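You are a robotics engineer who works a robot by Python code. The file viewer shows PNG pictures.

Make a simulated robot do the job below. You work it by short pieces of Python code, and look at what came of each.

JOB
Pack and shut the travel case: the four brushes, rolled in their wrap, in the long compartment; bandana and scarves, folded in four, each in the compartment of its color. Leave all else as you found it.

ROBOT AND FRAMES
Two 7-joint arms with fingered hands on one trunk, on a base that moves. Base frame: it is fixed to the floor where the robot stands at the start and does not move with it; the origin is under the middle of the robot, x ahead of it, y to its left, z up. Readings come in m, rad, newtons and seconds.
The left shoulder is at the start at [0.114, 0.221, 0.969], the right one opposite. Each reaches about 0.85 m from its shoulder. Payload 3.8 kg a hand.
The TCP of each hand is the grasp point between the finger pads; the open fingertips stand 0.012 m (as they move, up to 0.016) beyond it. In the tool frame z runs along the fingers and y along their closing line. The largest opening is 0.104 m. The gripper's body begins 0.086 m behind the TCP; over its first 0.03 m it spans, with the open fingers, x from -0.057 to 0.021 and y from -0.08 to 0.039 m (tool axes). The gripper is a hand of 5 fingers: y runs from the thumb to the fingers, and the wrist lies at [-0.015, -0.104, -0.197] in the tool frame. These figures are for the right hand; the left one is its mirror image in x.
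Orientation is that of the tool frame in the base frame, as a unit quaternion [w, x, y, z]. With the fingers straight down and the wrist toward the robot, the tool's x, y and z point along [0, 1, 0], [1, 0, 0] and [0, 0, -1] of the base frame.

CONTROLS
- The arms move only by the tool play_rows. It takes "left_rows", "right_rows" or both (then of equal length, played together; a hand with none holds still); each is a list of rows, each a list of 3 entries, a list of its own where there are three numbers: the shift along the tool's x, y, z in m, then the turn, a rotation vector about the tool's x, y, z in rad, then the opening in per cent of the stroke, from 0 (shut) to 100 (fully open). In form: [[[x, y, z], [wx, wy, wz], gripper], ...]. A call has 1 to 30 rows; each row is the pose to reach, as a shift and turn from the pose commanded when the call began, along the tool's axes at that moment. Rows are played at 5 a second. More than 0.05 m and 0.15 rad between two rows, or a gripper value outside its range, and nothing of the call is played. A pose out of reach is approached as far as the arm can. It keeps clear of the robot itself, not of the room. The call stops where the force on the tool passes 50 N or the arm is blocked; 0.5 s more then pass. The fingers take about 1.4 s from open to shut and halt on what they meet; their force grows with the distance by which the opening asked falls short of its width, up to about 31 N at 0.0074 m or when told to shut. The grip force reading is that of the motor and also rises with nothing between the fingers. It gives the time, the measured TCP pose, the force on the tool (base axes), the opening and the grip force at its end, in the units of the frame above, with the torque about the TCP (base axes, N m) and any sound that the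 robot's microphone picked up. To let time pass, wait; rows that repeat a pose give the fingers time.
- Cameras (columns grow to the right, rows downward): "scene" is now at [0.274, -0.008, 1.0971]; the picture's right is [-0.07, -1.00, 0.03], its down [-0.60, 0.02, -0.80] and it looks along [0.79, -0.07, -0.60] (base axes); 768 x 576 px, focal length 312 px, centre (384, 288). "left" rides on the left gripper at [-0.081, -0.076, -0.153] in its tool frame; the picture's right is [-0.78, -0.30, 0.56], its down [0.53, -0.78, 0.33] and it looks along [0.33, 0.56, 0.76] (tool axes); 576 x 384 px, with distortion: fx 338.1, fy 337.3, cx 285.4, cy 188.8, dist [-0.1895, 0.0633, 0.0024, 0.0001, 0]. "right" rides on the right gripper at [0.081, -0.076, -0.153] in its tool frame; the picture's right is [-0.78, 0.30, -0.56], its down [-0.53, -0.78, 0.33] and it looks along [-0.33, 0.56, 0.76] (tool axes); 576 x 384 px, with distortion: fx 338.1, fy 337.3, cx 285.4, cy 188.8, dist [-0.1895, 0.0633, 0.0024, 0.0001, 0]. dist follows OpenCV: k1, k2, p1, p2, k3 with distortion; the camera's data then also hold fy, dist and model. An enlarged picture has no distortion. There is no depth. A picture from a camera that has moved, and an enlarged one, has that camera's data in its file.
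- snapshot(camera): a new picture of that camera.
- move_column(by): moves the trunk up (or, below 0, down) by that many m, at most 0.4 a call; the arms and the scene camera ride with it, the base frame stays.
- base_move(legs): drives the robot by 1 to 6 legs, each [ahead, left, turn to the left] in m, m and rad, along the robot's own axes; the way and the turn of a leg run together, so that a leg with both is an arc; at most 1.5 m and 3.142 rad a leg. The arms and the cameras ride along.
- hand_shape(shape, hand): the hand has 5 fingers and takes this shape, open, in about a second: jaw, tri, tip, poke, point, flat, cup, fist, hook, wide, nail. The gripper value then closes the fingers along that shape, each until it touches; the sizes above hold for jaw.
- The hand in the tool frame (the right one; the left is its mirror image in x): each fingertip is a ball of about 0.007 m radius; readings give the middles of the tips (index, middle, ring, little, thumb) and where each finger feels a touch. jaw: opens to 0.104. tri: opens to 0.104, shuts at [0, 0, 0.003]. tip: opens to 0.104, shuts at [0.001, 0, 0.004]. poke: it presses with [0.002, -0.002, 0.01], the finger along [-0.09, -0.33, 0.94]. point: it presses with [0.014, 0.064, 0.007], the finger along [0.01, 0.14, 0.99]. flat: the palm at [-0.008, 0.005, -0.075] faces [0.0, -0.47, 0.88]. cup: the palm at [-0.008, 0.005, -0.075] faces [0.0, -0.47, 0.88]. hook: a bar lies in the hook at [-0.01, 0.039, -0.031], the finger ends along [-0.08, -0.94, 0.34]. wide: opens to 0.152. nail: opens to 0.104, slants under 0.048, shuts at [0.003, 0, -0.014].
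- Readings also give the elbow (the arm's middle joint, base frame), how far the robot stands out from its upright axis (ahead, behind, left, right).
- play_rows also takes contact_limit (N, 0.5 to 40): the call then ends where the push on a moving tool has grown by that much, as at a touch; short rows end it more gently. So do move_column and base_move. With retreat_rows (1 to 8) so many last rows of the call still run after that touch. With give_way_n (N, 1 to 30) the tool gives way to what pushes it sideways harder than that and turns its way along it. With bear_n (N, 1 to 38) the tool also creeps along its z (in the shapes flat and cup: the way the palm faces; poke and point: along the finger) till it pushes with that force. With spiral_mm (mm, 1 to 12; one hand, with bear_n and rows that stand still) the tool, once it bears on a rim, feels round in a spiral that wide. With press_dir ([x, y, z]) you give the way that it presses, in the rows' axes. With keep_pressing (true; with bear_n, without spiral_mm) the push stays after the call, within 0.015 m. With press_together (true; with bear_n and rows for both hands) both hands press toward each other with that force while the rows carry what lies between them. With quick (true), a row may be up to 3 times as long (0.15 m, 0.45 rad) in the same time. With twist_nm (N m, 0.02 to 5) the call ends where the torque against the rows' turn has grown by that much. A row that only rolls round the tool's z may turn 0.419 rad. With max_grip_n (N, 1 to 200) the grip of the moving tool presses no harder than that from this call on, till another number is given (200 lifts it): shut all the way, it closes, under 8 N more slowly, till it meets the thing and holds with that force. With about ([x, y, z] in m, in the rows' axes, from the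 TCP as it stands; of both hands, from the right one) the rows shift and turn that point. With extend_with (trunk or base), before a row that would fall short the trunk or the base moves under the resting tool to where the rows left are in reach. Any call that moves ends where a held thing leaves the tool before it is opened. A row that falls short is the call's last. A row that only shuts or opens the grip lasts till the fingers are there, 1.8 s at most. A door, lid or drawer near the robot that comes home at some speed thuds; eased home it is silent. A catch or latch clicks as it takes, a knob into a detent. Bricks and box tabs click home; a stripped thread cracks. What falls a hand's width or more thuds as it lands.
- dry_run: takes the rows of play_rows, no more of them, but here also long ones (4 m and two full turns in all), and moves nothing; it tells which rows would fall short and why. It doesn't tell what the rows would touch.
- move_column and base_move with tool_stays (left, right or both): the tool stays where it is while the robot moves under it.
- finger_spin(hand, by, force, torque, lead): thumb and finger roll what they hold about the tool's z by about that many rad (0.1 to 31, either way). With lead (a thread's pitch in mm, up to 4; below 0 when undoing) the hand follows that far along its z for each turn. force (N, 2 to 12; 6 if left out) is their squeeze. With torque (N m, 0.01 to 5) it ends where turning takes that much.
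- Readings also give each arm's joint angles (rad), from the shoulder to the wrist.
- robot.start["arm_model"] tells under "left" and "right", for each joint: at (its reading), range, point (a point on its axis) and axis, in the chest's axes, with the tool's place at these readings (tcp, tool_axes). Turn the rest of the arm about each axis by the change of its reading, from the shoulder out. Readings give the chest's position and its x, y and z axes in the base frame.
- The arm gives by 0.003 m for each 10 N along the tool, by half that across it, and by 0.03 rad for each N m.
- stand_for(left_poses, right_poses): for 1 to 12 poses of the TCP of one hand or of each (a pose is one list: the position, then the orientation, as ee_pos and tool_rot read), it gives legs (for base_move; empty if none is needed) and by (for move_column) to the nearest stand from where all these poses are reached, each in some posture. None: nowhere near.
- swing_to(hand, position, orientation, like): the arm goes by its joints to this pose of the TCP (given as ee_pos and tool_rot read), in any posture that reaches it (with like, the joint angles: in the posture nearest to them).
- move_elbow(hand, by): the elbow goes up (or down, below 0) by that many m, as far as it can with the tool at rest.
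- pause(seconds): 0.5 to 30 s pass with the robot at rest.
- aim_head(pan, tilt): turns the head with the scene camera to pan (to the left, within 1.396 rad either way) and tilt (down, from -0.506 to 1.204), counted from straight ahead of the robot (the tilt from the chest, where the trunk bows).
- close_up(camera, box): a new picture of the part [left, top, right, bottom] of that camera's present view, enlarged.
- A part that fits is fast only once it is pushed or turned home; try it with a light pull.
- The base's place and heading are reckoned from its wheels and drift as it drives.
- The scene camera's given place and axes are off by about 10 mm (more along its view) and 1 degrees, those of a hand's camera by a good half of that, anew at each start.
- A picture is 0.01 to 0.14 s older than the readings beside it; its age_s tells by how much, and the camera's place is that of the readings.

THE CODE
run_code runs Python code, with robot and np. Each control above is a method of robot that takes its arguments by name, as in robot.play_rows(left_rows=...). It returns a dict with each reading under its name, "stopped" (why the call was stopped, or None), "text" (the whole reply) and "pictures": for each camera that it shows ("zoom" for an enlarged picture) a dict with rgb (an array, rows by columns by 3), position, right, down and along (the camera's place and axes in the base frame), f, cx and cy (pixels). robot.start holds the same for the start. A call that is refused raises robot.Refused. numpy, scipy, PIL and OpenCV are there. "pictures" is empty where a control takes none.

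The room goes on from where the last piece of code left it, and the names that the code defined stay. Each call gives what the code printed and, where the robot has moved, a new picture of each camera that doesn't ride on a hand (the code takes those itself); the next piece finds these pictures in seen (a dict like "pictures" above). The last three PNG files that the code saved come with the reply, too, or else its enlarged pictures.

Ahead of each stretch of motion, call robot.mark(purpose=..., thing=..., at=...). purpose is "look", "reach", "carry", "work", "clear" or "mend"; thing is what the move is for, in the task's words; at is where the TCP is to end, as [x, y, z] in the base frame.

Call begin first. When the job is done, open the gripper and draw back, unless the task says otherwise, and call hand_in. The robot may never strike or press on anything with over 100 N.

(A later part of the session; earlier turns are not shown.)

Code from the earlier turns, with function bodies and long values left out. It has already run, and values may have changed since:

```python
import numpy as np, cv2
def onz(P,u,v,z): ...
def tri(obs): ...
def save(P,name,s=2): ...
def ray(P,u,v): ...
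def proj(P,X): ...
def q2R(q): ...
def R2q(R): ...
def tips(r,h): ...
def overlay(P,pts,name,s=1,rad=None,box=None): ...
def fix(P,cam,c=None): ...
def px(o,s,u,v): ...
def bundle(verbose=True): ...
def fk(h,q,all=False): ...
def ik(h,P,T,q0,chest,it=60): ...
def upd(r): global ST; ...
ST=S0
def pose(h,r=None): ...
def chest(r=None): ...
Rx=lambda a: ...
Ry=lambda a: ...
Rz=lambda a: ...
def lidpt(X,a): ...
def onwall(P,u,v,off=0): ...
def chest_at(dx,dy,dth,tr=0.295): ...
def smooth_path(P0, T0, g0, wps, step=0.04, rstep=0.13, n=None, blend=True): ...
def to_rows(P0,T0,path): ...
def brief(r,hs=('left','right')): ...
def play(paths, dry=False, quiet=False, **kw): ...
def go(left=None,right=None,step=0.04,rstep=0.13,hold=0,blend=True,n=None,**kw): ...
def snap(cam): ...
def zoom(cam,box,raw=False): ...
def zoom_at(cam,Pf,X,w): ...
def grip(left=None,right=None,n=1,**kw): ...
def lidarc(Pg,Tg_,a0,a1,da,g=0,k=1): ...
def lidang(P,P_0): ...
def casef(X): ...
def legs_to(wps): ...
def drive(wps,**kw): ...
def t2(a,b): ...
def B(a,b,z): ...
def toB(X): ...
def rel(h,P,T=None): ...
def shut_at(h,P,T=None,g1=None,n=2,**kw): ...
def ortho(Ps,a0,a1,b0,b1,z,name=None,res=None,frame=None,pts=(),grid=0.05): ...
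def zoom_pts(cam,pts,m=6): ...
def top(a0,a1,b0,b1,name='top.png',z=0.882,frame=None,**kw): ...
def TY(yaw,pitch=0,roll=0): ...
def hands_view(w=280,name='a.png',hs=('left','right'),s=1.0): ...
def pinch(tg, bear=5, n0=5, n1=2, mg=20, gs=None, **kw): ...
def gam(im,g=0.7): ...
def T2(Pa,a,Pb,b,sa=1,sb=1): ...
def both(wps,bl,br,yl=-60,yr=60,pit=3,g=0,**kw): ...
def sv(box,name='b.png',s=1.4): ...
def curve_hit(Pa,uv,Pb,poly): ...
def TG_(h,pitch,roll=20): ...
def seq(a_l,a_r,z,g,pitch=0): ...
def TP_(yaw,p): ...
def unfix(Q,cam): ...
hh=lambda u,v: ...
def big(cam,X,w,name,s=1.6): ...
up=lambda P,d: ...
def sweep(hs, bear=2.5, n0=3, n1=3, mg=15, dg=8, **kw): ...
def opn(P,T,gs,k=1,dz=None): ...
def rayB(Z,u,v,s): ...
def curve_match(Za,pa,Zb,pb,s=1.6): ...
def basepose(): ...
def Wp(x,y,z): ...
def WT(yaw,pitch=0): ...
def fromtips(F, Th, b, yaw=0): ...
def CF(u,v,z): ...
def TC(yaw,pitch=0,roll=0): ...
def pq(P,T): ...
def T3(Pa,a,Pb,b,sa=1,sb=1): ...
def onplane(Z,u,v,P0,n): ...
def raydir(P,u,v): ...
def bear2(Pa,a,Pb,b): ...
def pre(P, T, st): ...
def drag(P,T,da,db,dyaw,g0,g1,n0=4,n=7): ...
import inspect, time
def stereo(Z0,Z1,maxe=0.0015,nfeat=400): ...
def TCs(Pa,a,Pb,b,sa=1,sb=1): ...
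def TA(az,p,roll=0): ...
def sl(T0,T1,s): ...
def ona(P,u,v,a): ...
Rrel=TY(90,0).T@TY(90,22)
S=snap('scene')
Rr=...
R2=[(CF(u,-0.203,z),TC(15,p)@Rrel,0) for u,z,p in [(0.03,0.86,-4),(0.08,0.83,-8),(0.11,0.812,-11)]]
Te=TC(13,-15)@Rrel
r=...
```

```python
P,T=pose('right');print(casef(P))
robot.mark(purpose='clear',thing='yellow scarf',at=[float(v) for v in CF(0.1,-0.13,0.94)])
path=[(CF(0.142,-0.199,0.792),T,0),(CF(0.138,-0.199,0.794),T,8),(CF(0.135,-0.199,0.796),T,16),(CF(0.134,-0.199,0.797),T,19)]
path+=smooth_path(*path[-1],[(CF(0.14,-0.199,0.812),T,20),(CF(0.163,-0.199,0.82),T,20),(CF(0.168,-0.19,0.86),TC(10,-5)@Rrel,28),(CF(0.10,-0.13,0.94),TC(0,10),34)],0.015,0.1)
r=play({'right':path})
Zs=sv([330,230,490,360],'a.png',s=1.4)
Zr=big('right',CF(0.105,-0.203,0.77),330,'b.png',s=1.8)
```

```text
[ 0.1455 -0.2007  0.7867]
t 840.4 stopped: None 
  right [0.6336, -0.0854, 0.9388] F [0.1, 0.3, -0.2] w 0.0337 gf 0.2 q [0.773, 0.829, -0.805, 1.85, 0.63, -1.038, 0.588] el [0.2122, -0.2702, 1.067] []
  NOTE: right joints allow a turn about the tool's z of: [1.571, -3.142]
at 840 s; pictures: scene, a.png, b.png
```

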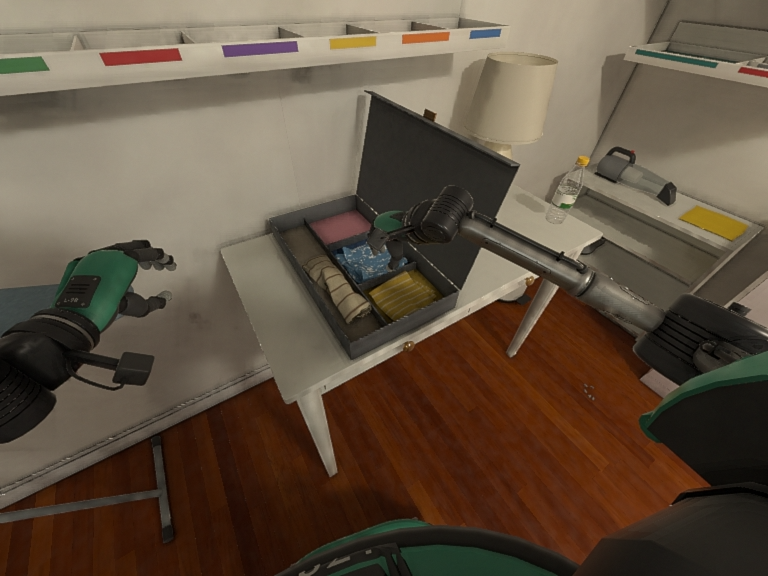

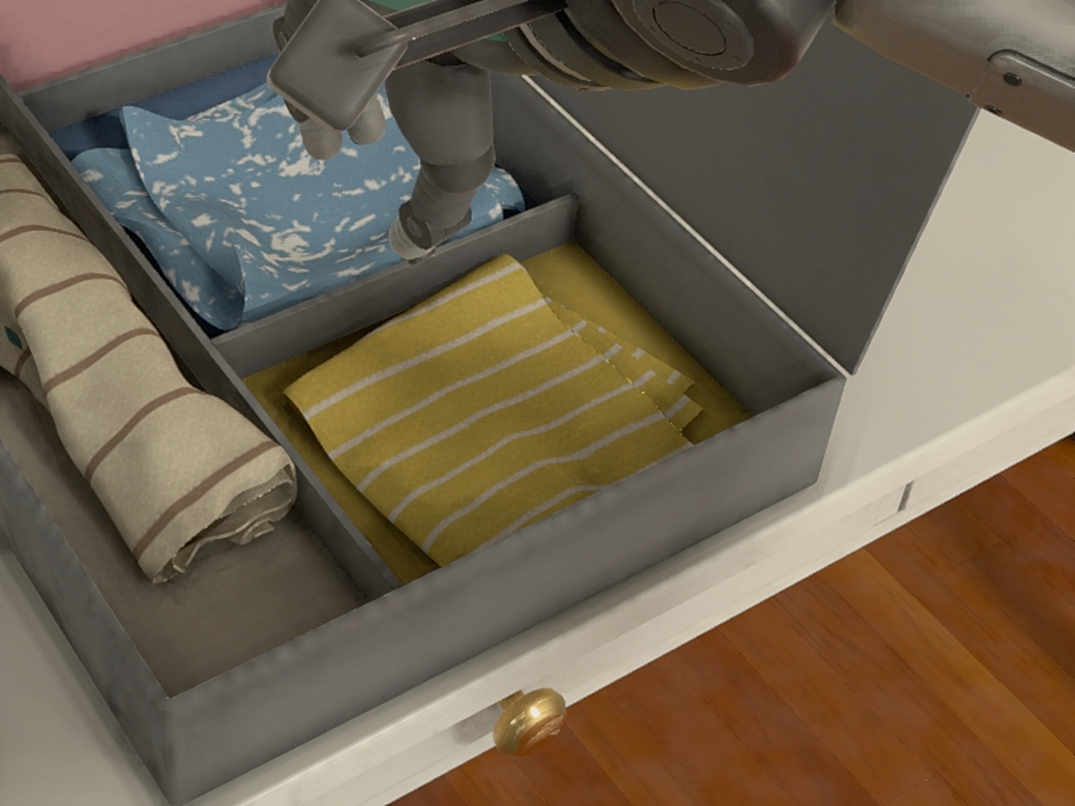

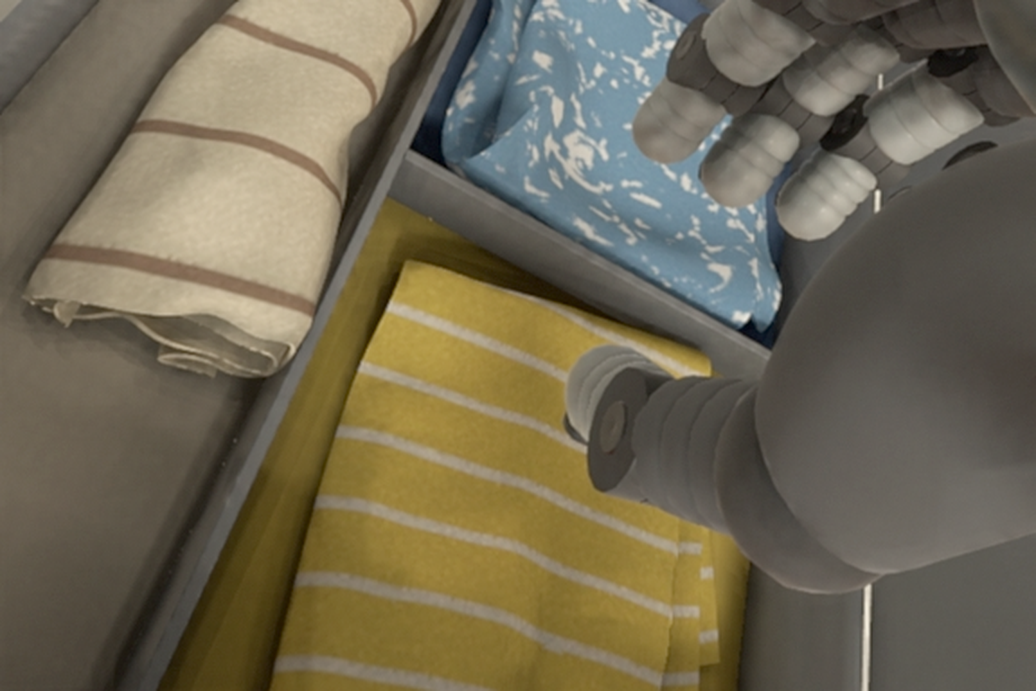

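```python
STB=(0.286,0.79,21)
robot.mark(purpose='reach',thing='pink scarf',at=[float(v) for v in B(0.215,0.67,0.893)])
Pr,Tr=pre(B(0.12,0.17,1.03),TY(0,25),STB);Pl,Tl=pre(B(0.13,0.44,0.98),TY(20,20),STB)
r=go(right=[(Pr,Tr,34)],left=[(Pl,Tl,36)],dry=True)
if 'every row' in r['text']:
    r=go(right=[(Pr,Tr,34)],left=[(Pl,Tl,36)])
    r=drive([(0.15,0.52,6),STB])
    r=upd(robot.aim_head(pan=0.25,tilt=0.72));brief(r)
    S=snap('scene');save(S,'s.png',1.5)
    Zs=sv([285,185,365,250],'a.png',s=1.4)
    top(0.14,0.38,0.58,0.86,name='top.png')
```

```text
every row is in reach
left fingertips at the last pose, as now bent (base frame): [[0.669, 0.223, 0.984], [0.672, 0.24, 0.982], [0.672, 0.257, 0.984], [0.672, 0.273, 0.994], [0.628, 0.232, 0.97]]
right fingertips at the last pose, as now bent (base frame): [[0.549, -0.013, 1.037], [0.542, -0.028, 1.037], [0.534, -0.042, 1.04], [0.524, -0.055, 1.052], [0.505, 0.001, 1.017]]
t 842.0 stopped: None 
  left [0.6471, 0.2314, 0.9816] F [-0.1, 0.3, 0.0] w 0.0387 gf 0.1 q [0.616, 0.773, -0.714, 2.136, 0.227, -1.276, 1.052] el [0.3281, 0.5524, 1.0371] []
  right [0.5258, -0.009, 1.0295] F [-0.2, 0.6, -1.1] w 0.0337 gf 0.0 q [0.735, 0.618, -0.962, 2.386, -0.134, -1.873, 1.197] el [0.2363, -0.2209, 1.0295] []
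  NOTE: left joints allow a turn about the tool's z of: [4.014, -1.047] | right joints allow a turn about the tool's z of: [0.175, -4.887]
base [0.2868, 0.7828, 0.384] None t 846.3
t 847.6 stopped: None 
  left [0.7257, 1.115, 0.9816] F [0.5, -0.1, -0.1] w 0.0387 gf 0.0 q [0.616, 0.773, -0.716, 2.136, 0.223, -1.274, 1.051] el [0.286, 1.2227, 1.0415] []
  right [0.745, 0.8451, 1.0276] F [-1.4, -0.1, 1.0] w 0.0337 gf 0.0 q [0.735, 0.616, -0.962, 2.384, -0.133, -1.874, 1.194] el [0.6101, 0.5136, 1.0299] []
at 848 s; pictures: scene, s.png, a.png, top.png
```

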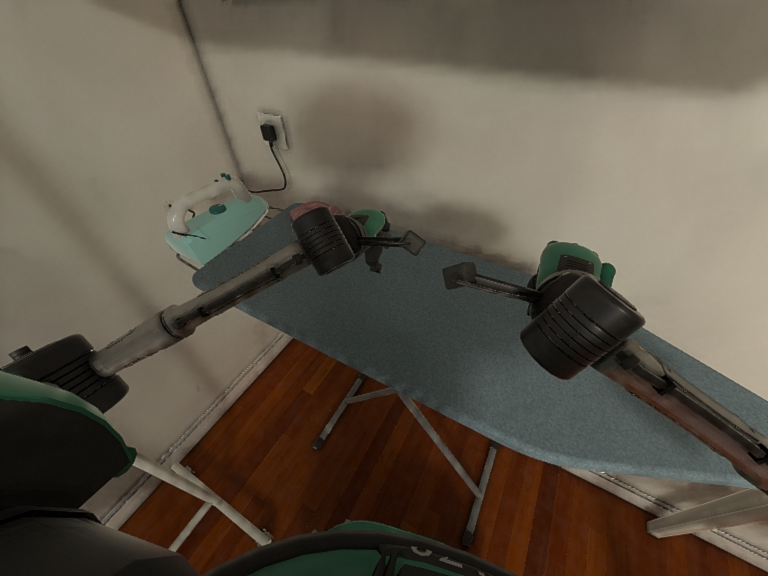

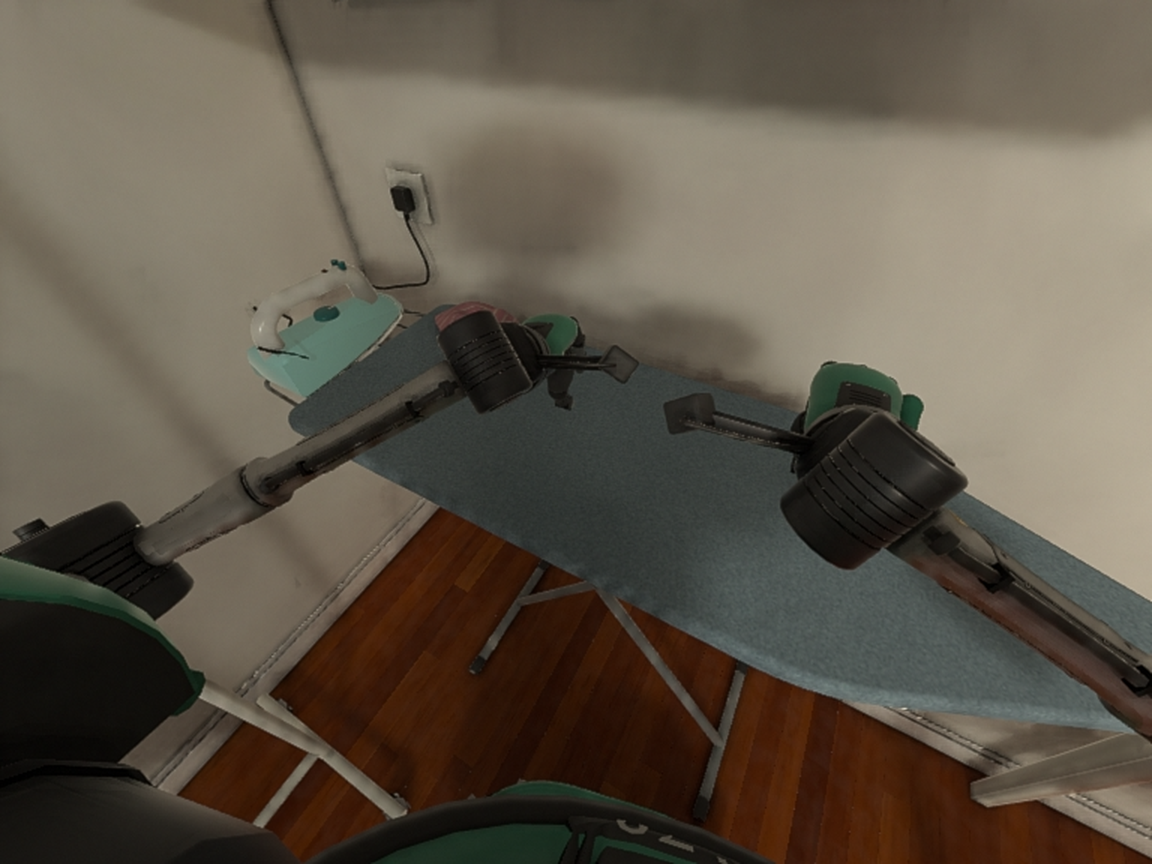

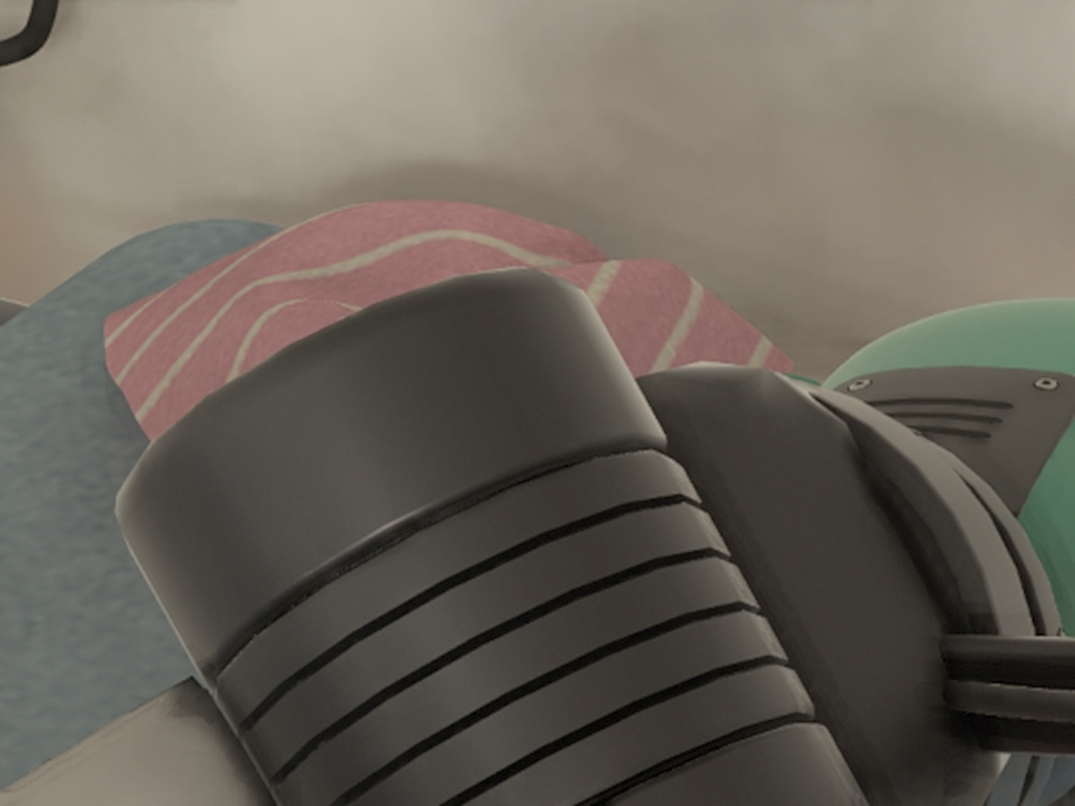

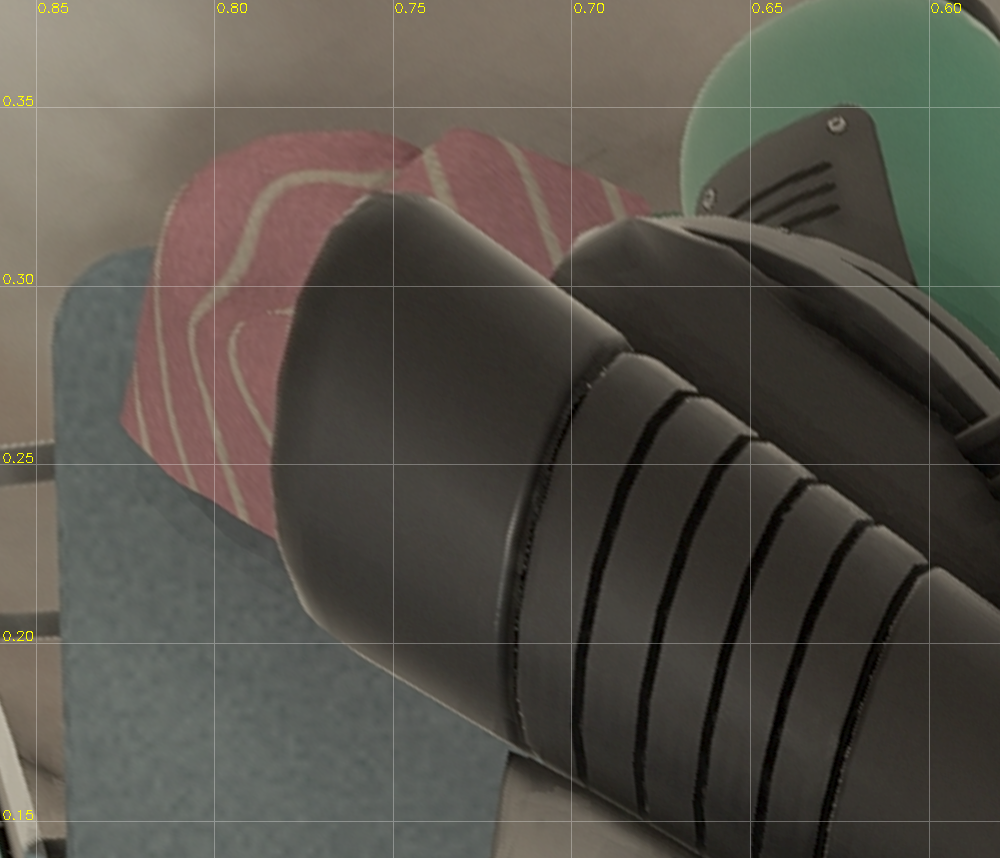

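```python
ch=chest_at(0.2868,0.7828,22.0)
q=np.array(ST['left_joint angles'])
for P,T in [(B(0.2,0.61,0.95),TY(70,8)),(B(0.215,0.665,0.895),TY(80,5)),(B(0.215,0.665,0.895),TY(60,5))]:
    q2,e,el=ik('left',P,T,q,ch);print(np.round(q2,2),round(e,4),el)
L=[(B(0.195,0.615,0.95),TY(65,8),36)]
r=go(left=L,dry=True)
if 'every row' in r['text']:
    r=go(left=L)
    Zl0=big('left',B(0.23,0.68,0.89),360,'a.png',s=1.8)
    Zs=sv([285,185,365,250],'b.png',s=1.4)
```

```text
[ 0.95  0.44 -0.63  1.29  0.13 -1.56  1.3 ] 0.0001 [0.3997 1.1834 1.065 ]
[ 1.08  0.31 -0.63  0.8   0.06 -1.39  1.36] 0.0 [0.4392 1.1613 1.0897]
[ 0.99  0.45 -0.67  1.01  0.23 -1.24  1.08] 0.0001 [0.4027 1.1888 1.0749]
every row is in reach
left fingertips at the last pose, as now bent (base frame): [[0.799, 1.316, 0.948], [0.784, 1.322, 0.946], [0.768, 1.329, 0.948], [0.753, 1.335, 0.958], [0.775, 1.27, 0.946]]
t 849.7 stopped: None 
  left [0.7861, 1.2938, 0.951] F [-0.5, -0.3, 0.5] w 0.0386 gf 0.2 q [0.93, 0.49, -0.625, 1.342, 0.182, -1.515, 1.229] el [0.3891, 1.1954, 1.0626] []
  NOTE: left joints allow a turn about the tool's z of: [2.094, -1.047]
at 850 s; pictures: scene, a.png, b.png
```

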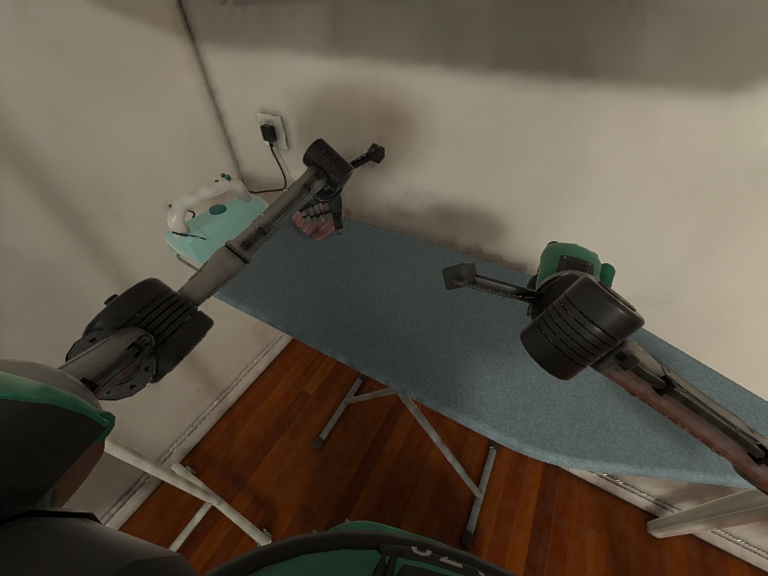

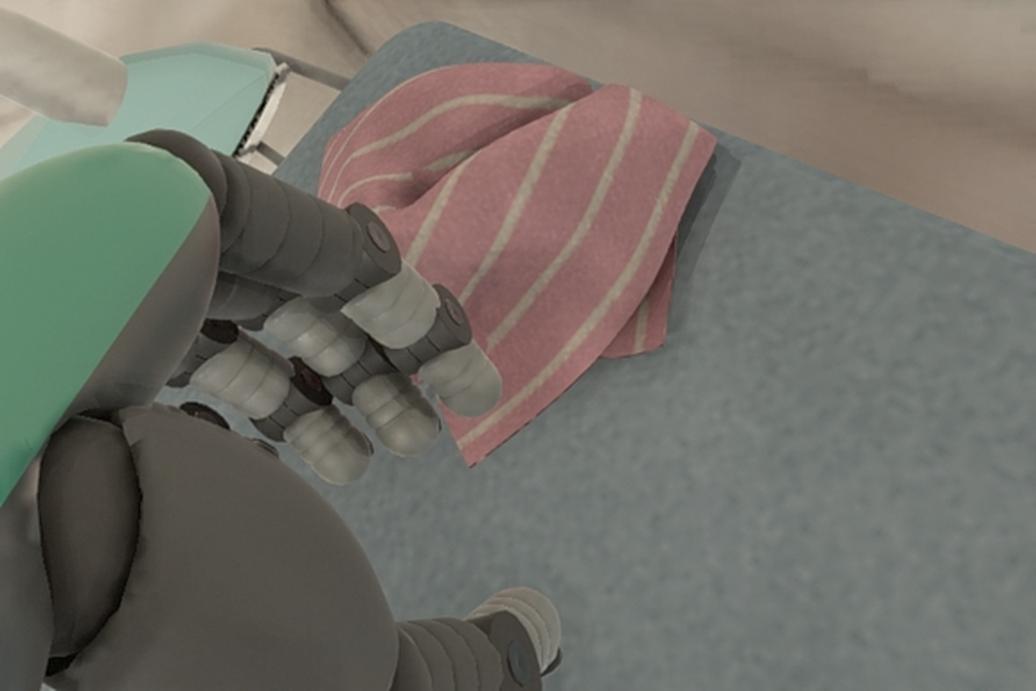

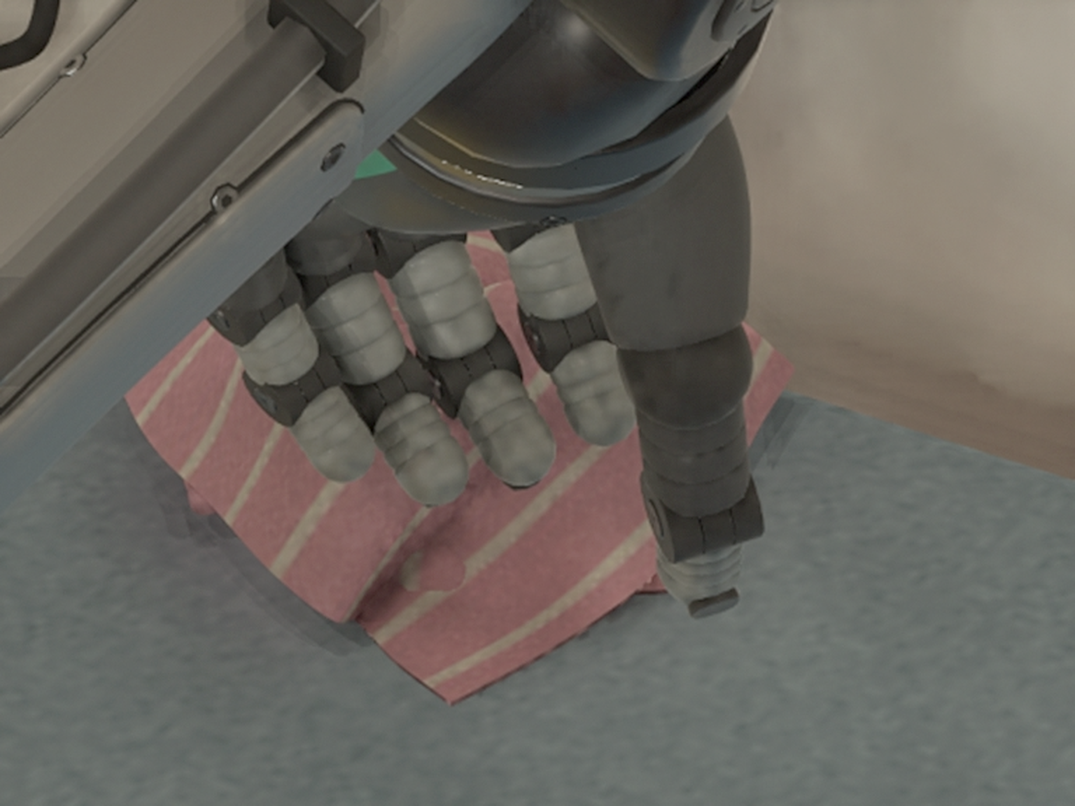

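```python
for k,(a,b) in {'corner':((451,704),(471,466)),'back':((794,367),(716,139)),'s1back':((762,340),(694,122)),'cross':((637,592),(600,356)),'s1near':((428,684),(460,446))}.items(): print(k,T2(Zs,a,Zl0,b,1.4,1.8))
for uv in [(665,345),(677,237),(535,415)]: print(np.round(toB(onz(Zl0,uv[0]/1.8,uv[1]/1.8,0.883)),3))
for uv in [(345,622),(372,640),(275,573),(430,570)]: print(uv,[np.round(toB(onz(Zs,uv[0]/1.4,uv[1]/1.4,z)),3).tolist() for z in (0.885,0.9)])
```

```text
corner (array([0.1939, 0.6711, 0.878 ]), [array([-1.4, -1. ]), array([0.8, 0.4])])
back (array([0.3176, 0.6739, 0.8872]), [array([-0.9, -0.5]), array([0.5, 0.2])])
s1back (array([0.3178, 0.6818, 0.8912]), [array([0.1, 0.1]), array([-0.1, -0. ])])
cross (array([0.2444, 0.6624, 0.8768]), [array([-0.2, -0.1]), array([0.1, 0.1])])
s1near (array([0.1959, 0.6786, 0.8788]), [array([-1.2, -0.9]), array([0.7, 0.4])])
[0.257 0.644 0.883]
[0.286 0.665 0.883]
[0.218 0.662 0.883]
(345, 622) [[0.198, 0.7, 0.885], [0.183, 0.684, 0.9]]
(372, 640) [[0.196, 0.691, 0.885], [0.181, 0.675, 0.9]]
(275, 573) [[0.203, 0.724, 0.885], [0.189, 0.707, 0.9]]
(430, 570) [[0.22, 0.697, 0.885], [0.205, 0.681, 0.9]]
at 850 s; pictures: none, as the robot has not moved
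```

```python
L=[(B(0.2,0.69,0.935),TY(82,5),34)]
r=go(left=L+[(B(0.208,0.697,0.893),TY(82,3),34)],dry=True)
if 'every row' in r['text']:
    r=go(left=L,step=0.025)
    Zl=big('left',B(0.21,0.69,0.89),260,'a.png',s=1.8)
    Zs=sv([285,195,355,250],'b.png',s=1.4)
```

```text
every row is in reach
left fingertips at the last pose, as now bent (base frame): [[0.795, 1.404, 0.889], [0.779, 1.406, 0.888], [0.761, 1.407, 0.891], [0.746, 1.409, 0.902], [0.786, 1.353, 0.89]]
t 851.2 stopped: None 
  left [0.7792, 1.3722, 0.9355] F [-0.9, -0.8, -0.9] w 0.0372 gf 0.1 q [1.098, 0.393, -0.599, 0.899, 0.101, -1.485, 1.311] el [0.4291, 1.1806, 1.0975] []
  NOTE: left joints allow a turn about the tool's z of: [1.92, -0.349]
at 851 s; pictures: scene, a.png, b.png
```

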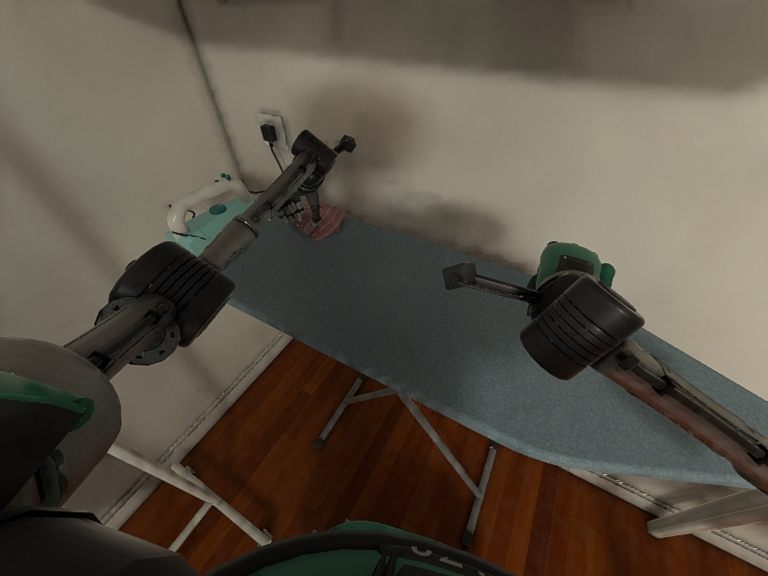

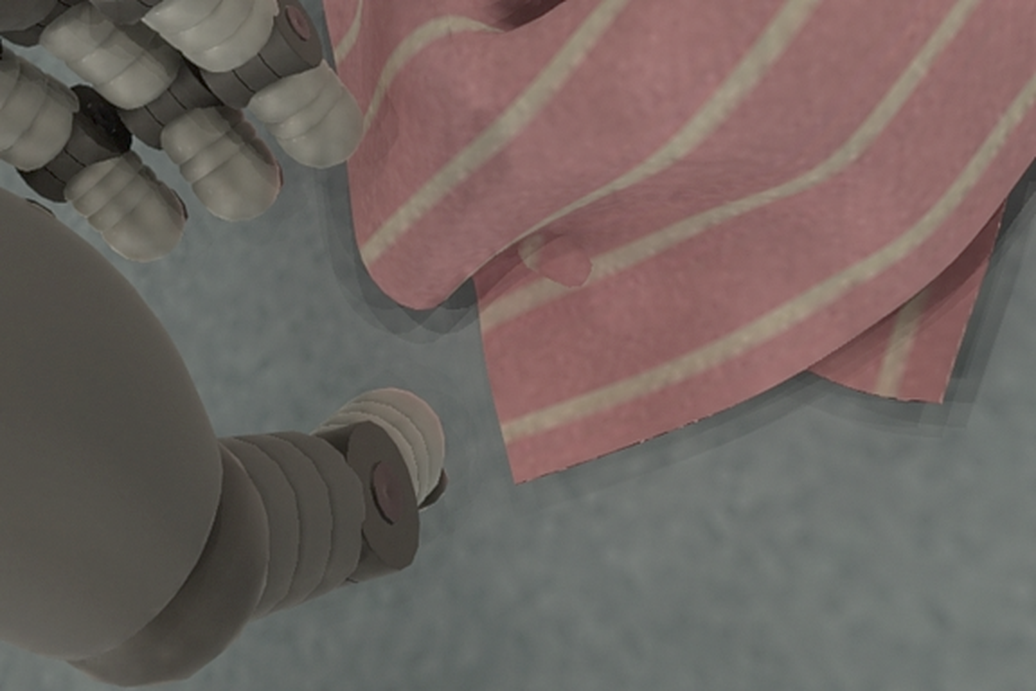

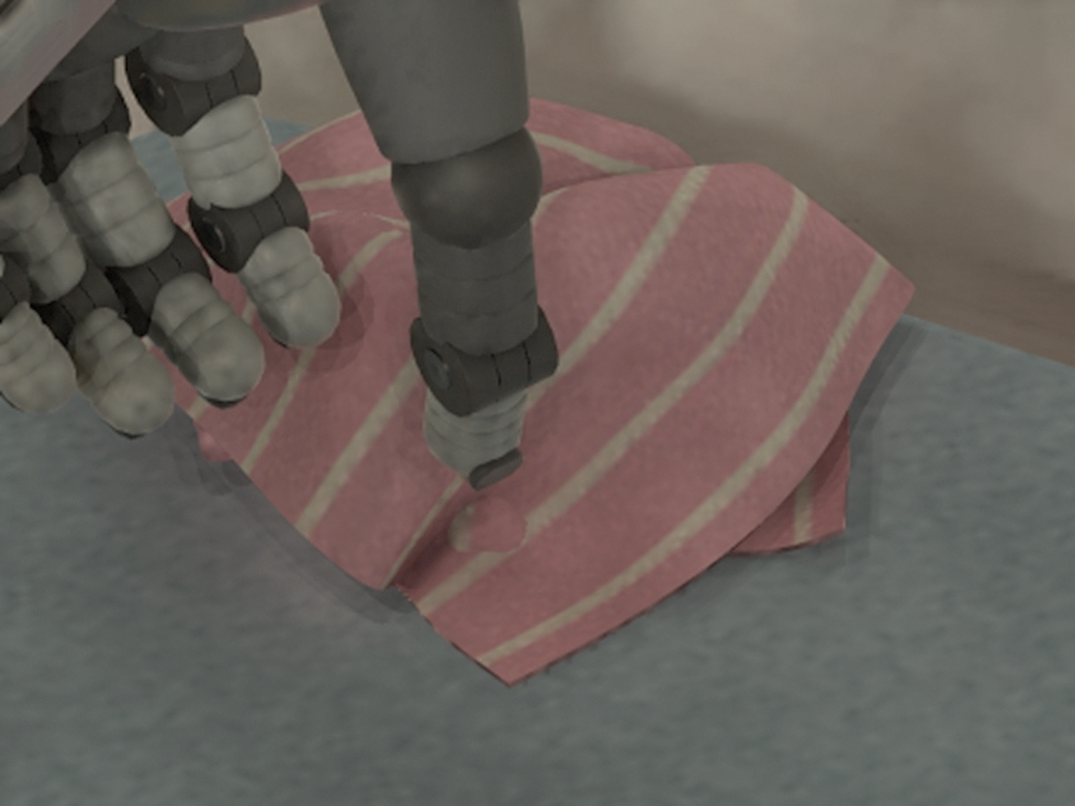

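```python
for k,(a,b) in {'corner':((510,686),(515,484)),'s1':((483,662),(505,432)),'s2':((421,610),(483,320)),'nose':((383,588),(425,310)),'s4':((301,530),(367,257)),'bump':((488,528),(557,260)),'P2':((845,532),(943,403))}.items(): print(k,T2(Zs,a,Zl,b,1.4,1.8),np.round(toB(onz(Zl,b[0]/1.8,b[1]/1.8,0.882)),3))
```

```text
corner (array([0.1944, 0.6703, 0.8772]), [array([2.6, 0.8]), array([-1.9, -1.1])]) [0.196 0.668 0.882]
s1 (array([0.1973, 0.6786, 0.8772]), [array([2.7, 0.9]), array([-1.9, -1.1])]) [0.199 0.676 0.882]
s2 (array([0.2037, 0.698 , 0.8769]), [array([2.9, 1.1]), array([-1.9, -1.2])]) [0.205 0.695 0.882]
nose (array([0.1979, 0.7014, 0.8847]), [array([-2.3, -1.1]), array([1.6, 1. ])]) [0.197 0.703 0.882]
s4 (array([0.195 , 0.7136, 0.8936]), [array([2.5, 1.3]), array([-1.6, -1.1])]) [0.191 0.719 0.882]
bump (array([0.2224, 0.6967, 0.8831]), [array([3.7, 1.4]), array([-2.7, -1.5])]) [0.223 0.696 0.882]
P2 (array([0.259 , 0.6457, 0.8781]), [array([5.6, 0.3]), array([-5.6, -2.1])]) [0.26  0.644 0.882]
at 851 s; pictures: none, as the robot has not moved
```

```python
L=[(B(0.208,0.703,0.92),TY(80,3),30),(B(0.208,0.704,0.896),TY(80,3),30)]
r=go(left=L,step=0.012,dry=True)
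if 'every row' in r['text']:
    r=go(left=L,step=0.012)
    Zl=big('left',B(0.21,0.7,0.89),240,'a0.png',s=1.4)
    r=pinch({'left':None},bear=1.5,n0=3,mg=15)
    r=grip(left=0,n=1,max_grip_n=15)
    Zl=big('left',B(0.21,0.7,0.89),240,'a.png',s=1.6)
    Zs=sv([285,195,355,250],'b.png',s=1.4)
```

```text
every row is in reach
left fingertips at the last pose, as now bent (base frame): [[0.799, 1.409, 0.892], [0.782, 1.411, 0.891], [0.765, 1.413, 0.894], [0.749, 1.415, 0.905], [0.789, 1.36, 0.893]]
t 852.6 stopped: None 
  left [0.7911, 1.385, 0.895] F [0.2, 1.0, 0.2] w 0.03 gf 0.0 q [1.169, 0.305, -0.625, 0.604, 0.079, -1.302, 1.276] el [0.4503, 1.1633, 1.111] []
  NOTE: left joints allow a turn about the tool's z of: [1.571, -0.175]
t 854.9 stopped: None 
  left [0.7922, 1.3849, 0.893] F [-0.8, 0.0, 1.8] w 0.0 gf 14.9 q [1.169, 0.304, -0.623, 0.6, 0.077, -1.299, 1.278] el [0.4527, 1.1641, 1.1122] []
  NOTE: left joints allow a turn about the tool's z of: [1.571, -0.175]
t 855.4 stopped: None 
  left [0.7924, 1.3848, 0.8931] F [1.7, -0.3, 1.9] w 0.0 gf 14.7 q [1.169, 0.304, -0.623, 0.602, 0.077, -1.299, 1.278] el [0.4508, 1.1635, 1.11] []
  NOTE: left joints allow a turn about the tool's z of: [1.571, -0.175]
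at 855 s; pictures: scene, a0.png, a.png, b.png
```

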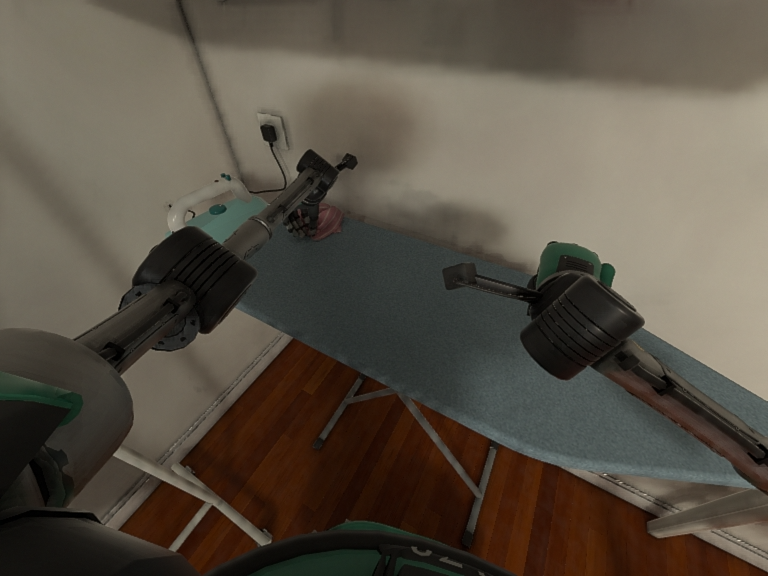

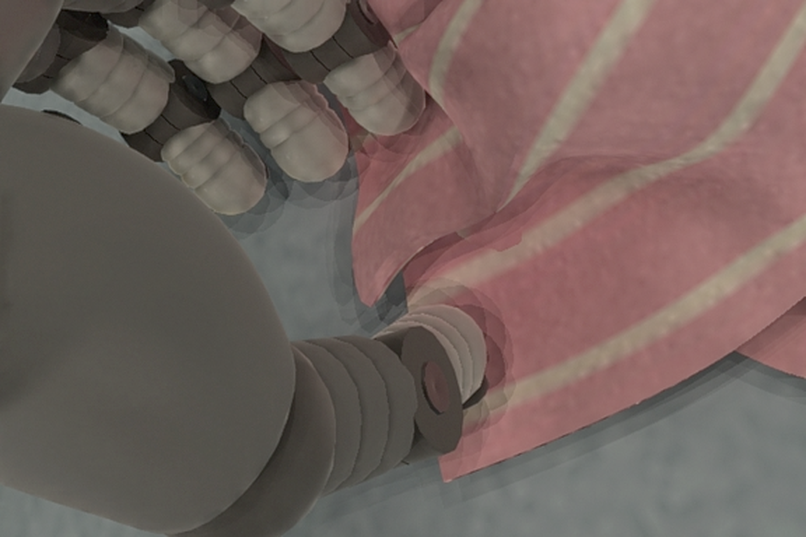

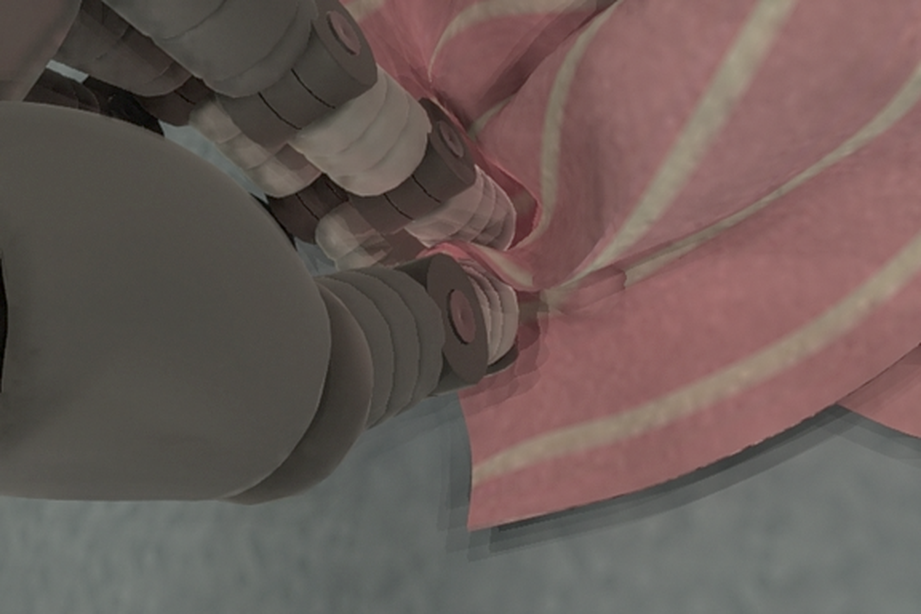

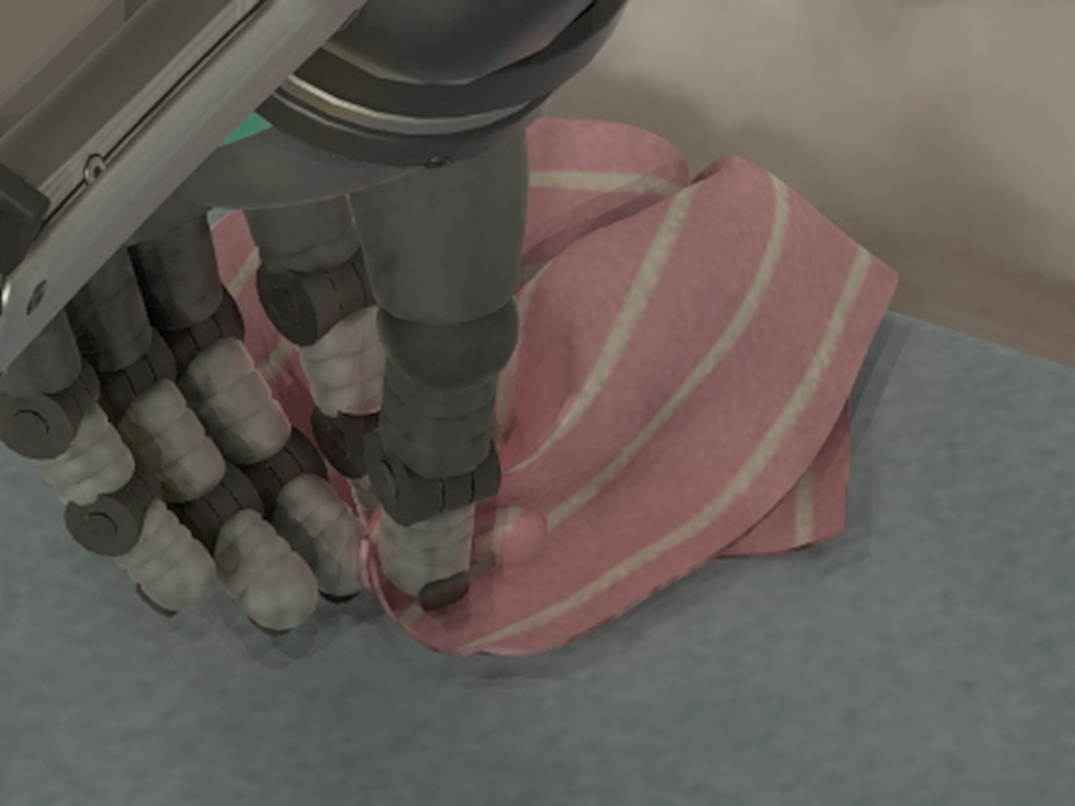

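```python
robot.mark(purpose='carry',thing='pink scarf',at=[float(v) for v in B(0.15,0.45,1.18)])
L=[(B(0.203,0.695,0.94),TY(76,6),0),(B(0.19,0.66,1.02),TY(55,18),0),(B(0.17,0.57,1.11),TY(25,32),0),(B(0.15,0.45,1.18),TY(0,40),0)]
r=go(left=L,step=0.02,rstep=0.08,dry=True)
if 'every row' in r['text']:
    r=go(left=L,step=0.02,rstep=0.08,max_grip_n=18)
    time.sleep(1.5)
    S=snap('scene');save(S,'s.png',1.5)
    Zs=sv([325,125,455,305],'a.png',s=1.5)
    Zl=big('left',B(0.15,0.44,1.1),420,'c.png',s=1.8)
```

```text
every row is in reach
left fingertips at the last pose, as now bent (base frame): [[0.757, 1.125, 1.179], [0.755, 1.139, 1.179], [0.748, 1.154, 1.179], [0.74, 1.17, 1.19], [0.746, 1.129, 1.172]]
t 860.5 stopped: None 
  left [0.749, 1.1271, 1.1805] F [0.4, 0.0, -0.3] w 0.0 gf 18.2 q [0.806, 0.869, -0.475, 2.194, 0.555, -1.028, 0.649] el [0.2937, 1.2557, 1.0877] []
  NOTE: left joints allow a turn about the tool's z of: [3.665, -1.745]
at 866 s; pictures: scene, s.png, a.png, c.png
```

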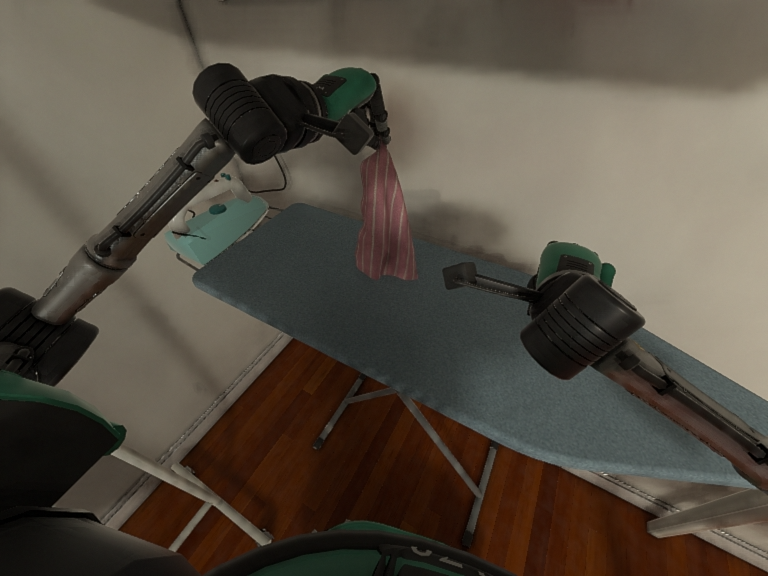

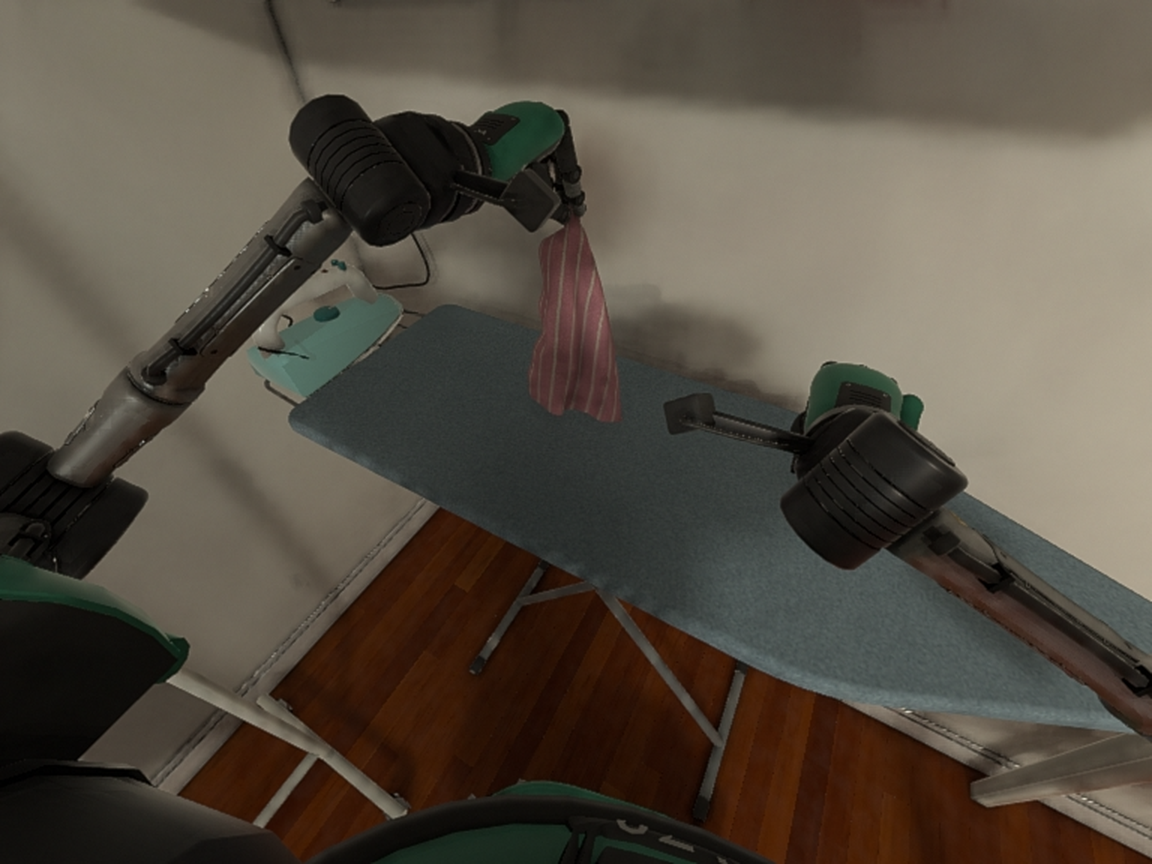

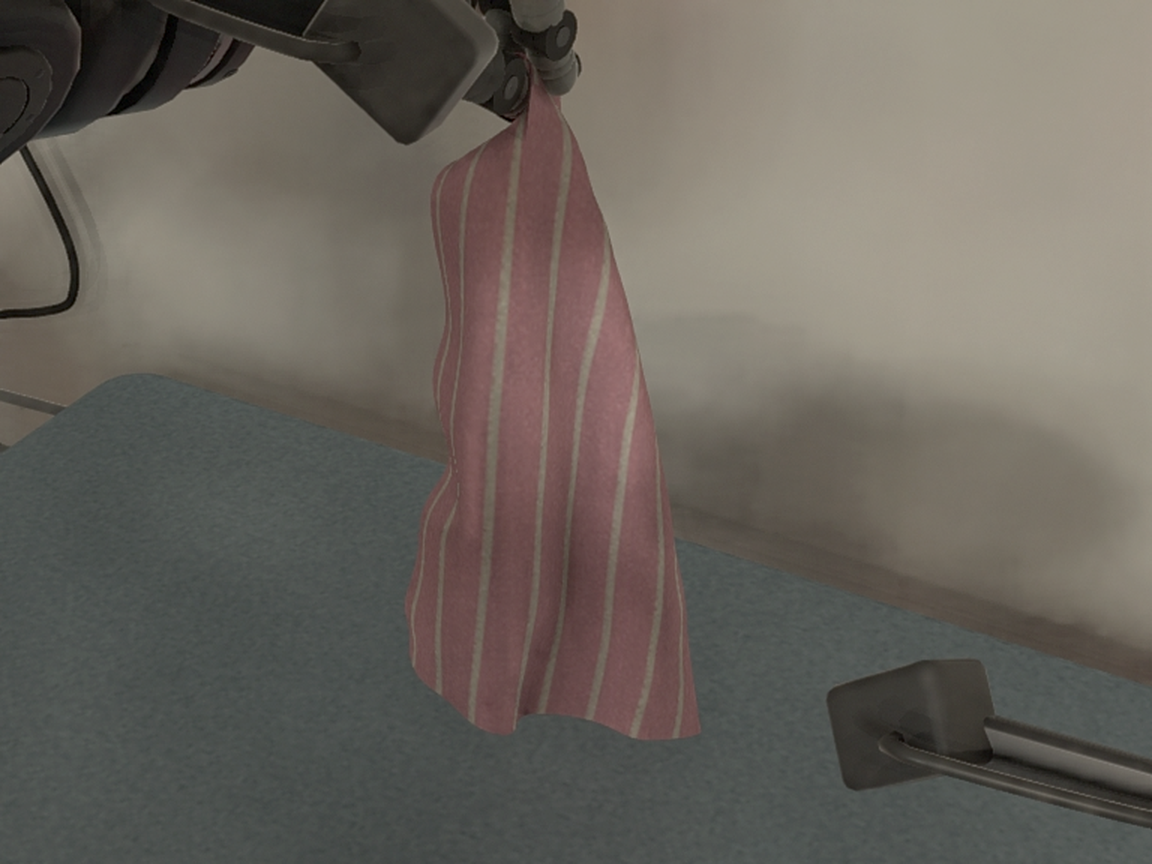

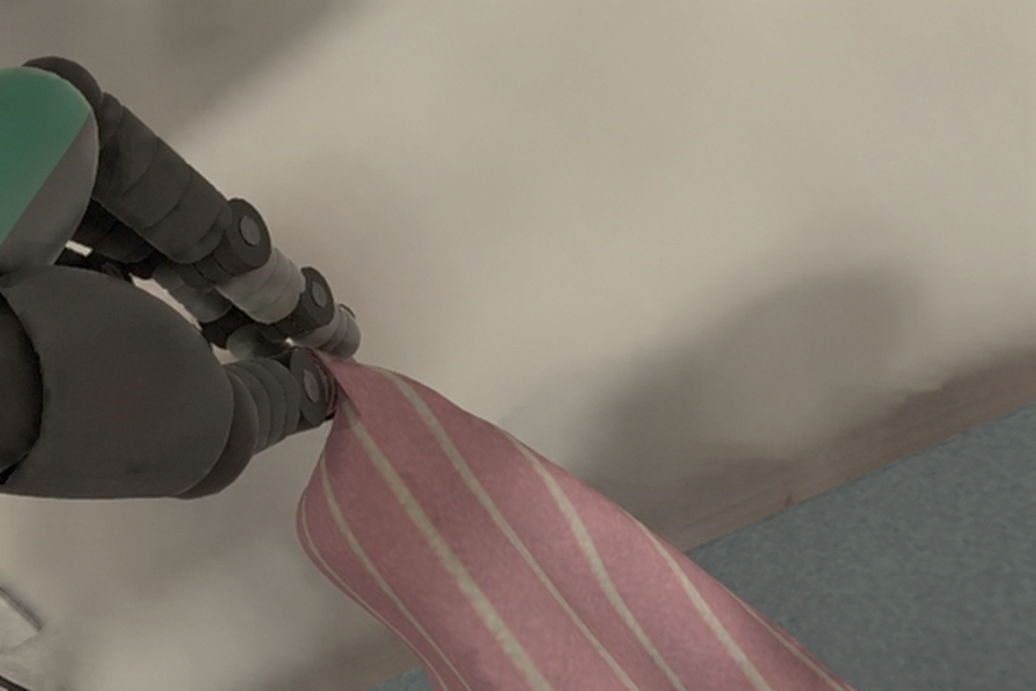

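```python
W=[(B(0.14,0.41,1.2),TA(-35,50),0),(B(0.11,0.36,1.21),TA(-70,57),0),(B(0.07,0.32,1.21),TA(-100,58),0),(B(0.05,0.30,1.21),TA(-120,58),0)]
q=np.array(ST['left_joint angles'])
for P,T,g in W:
    q,e,el=ik('left',P,T,q,ch);print(np.round(q,2),round(e,3),el)
Rr=[(B(0.08,0.17,1.02),Rz(20)@TY(0,0,68),36)]
r=go(left=W[:3],right=Rr,step=0.03,rstep=0.11,dry=True)
```

```text
[ 0.85  1.01 -0.54  1.97  1.76 -0.52 -0.41] 0.0 [0.2686 1.2721 1.1186]
[ 0.9   0.67 -0.44  1.6   2.31 -1.13 -1.02] 0.0 [0.3478 1.2296 1.0801]
[ 1.08  0.44 -0.55  1.29  2.48 -1.6  -1.1 ] 0.0 [0.4164 1.1923 1.098 ]
[ 1.21  0.26 -0.64  1.05  2.56 -1.91 -1.12] 0.0 [0.4619 1.1538 1.1227]
every row is in reach
left fingertips at the last pose, as now bent (base frame): [[0.677, 0.987, 1.21], [0.696, 0.984, 1.21], [0.712, 0.988, 1.209], [0.729, 0.997, 1.217], [0.687, 0.991, 1.201]]
right fingertips at the last pose, as now bent (base frame): [[0.727, 0.858, 1.026], [0.73, 0.852, 1.01], [0.734, 0.844, 0.997], [0.743, 0.828, 0.987], [0.683, 0.834, 1.021]]
at 867 s; pictures: scene
```

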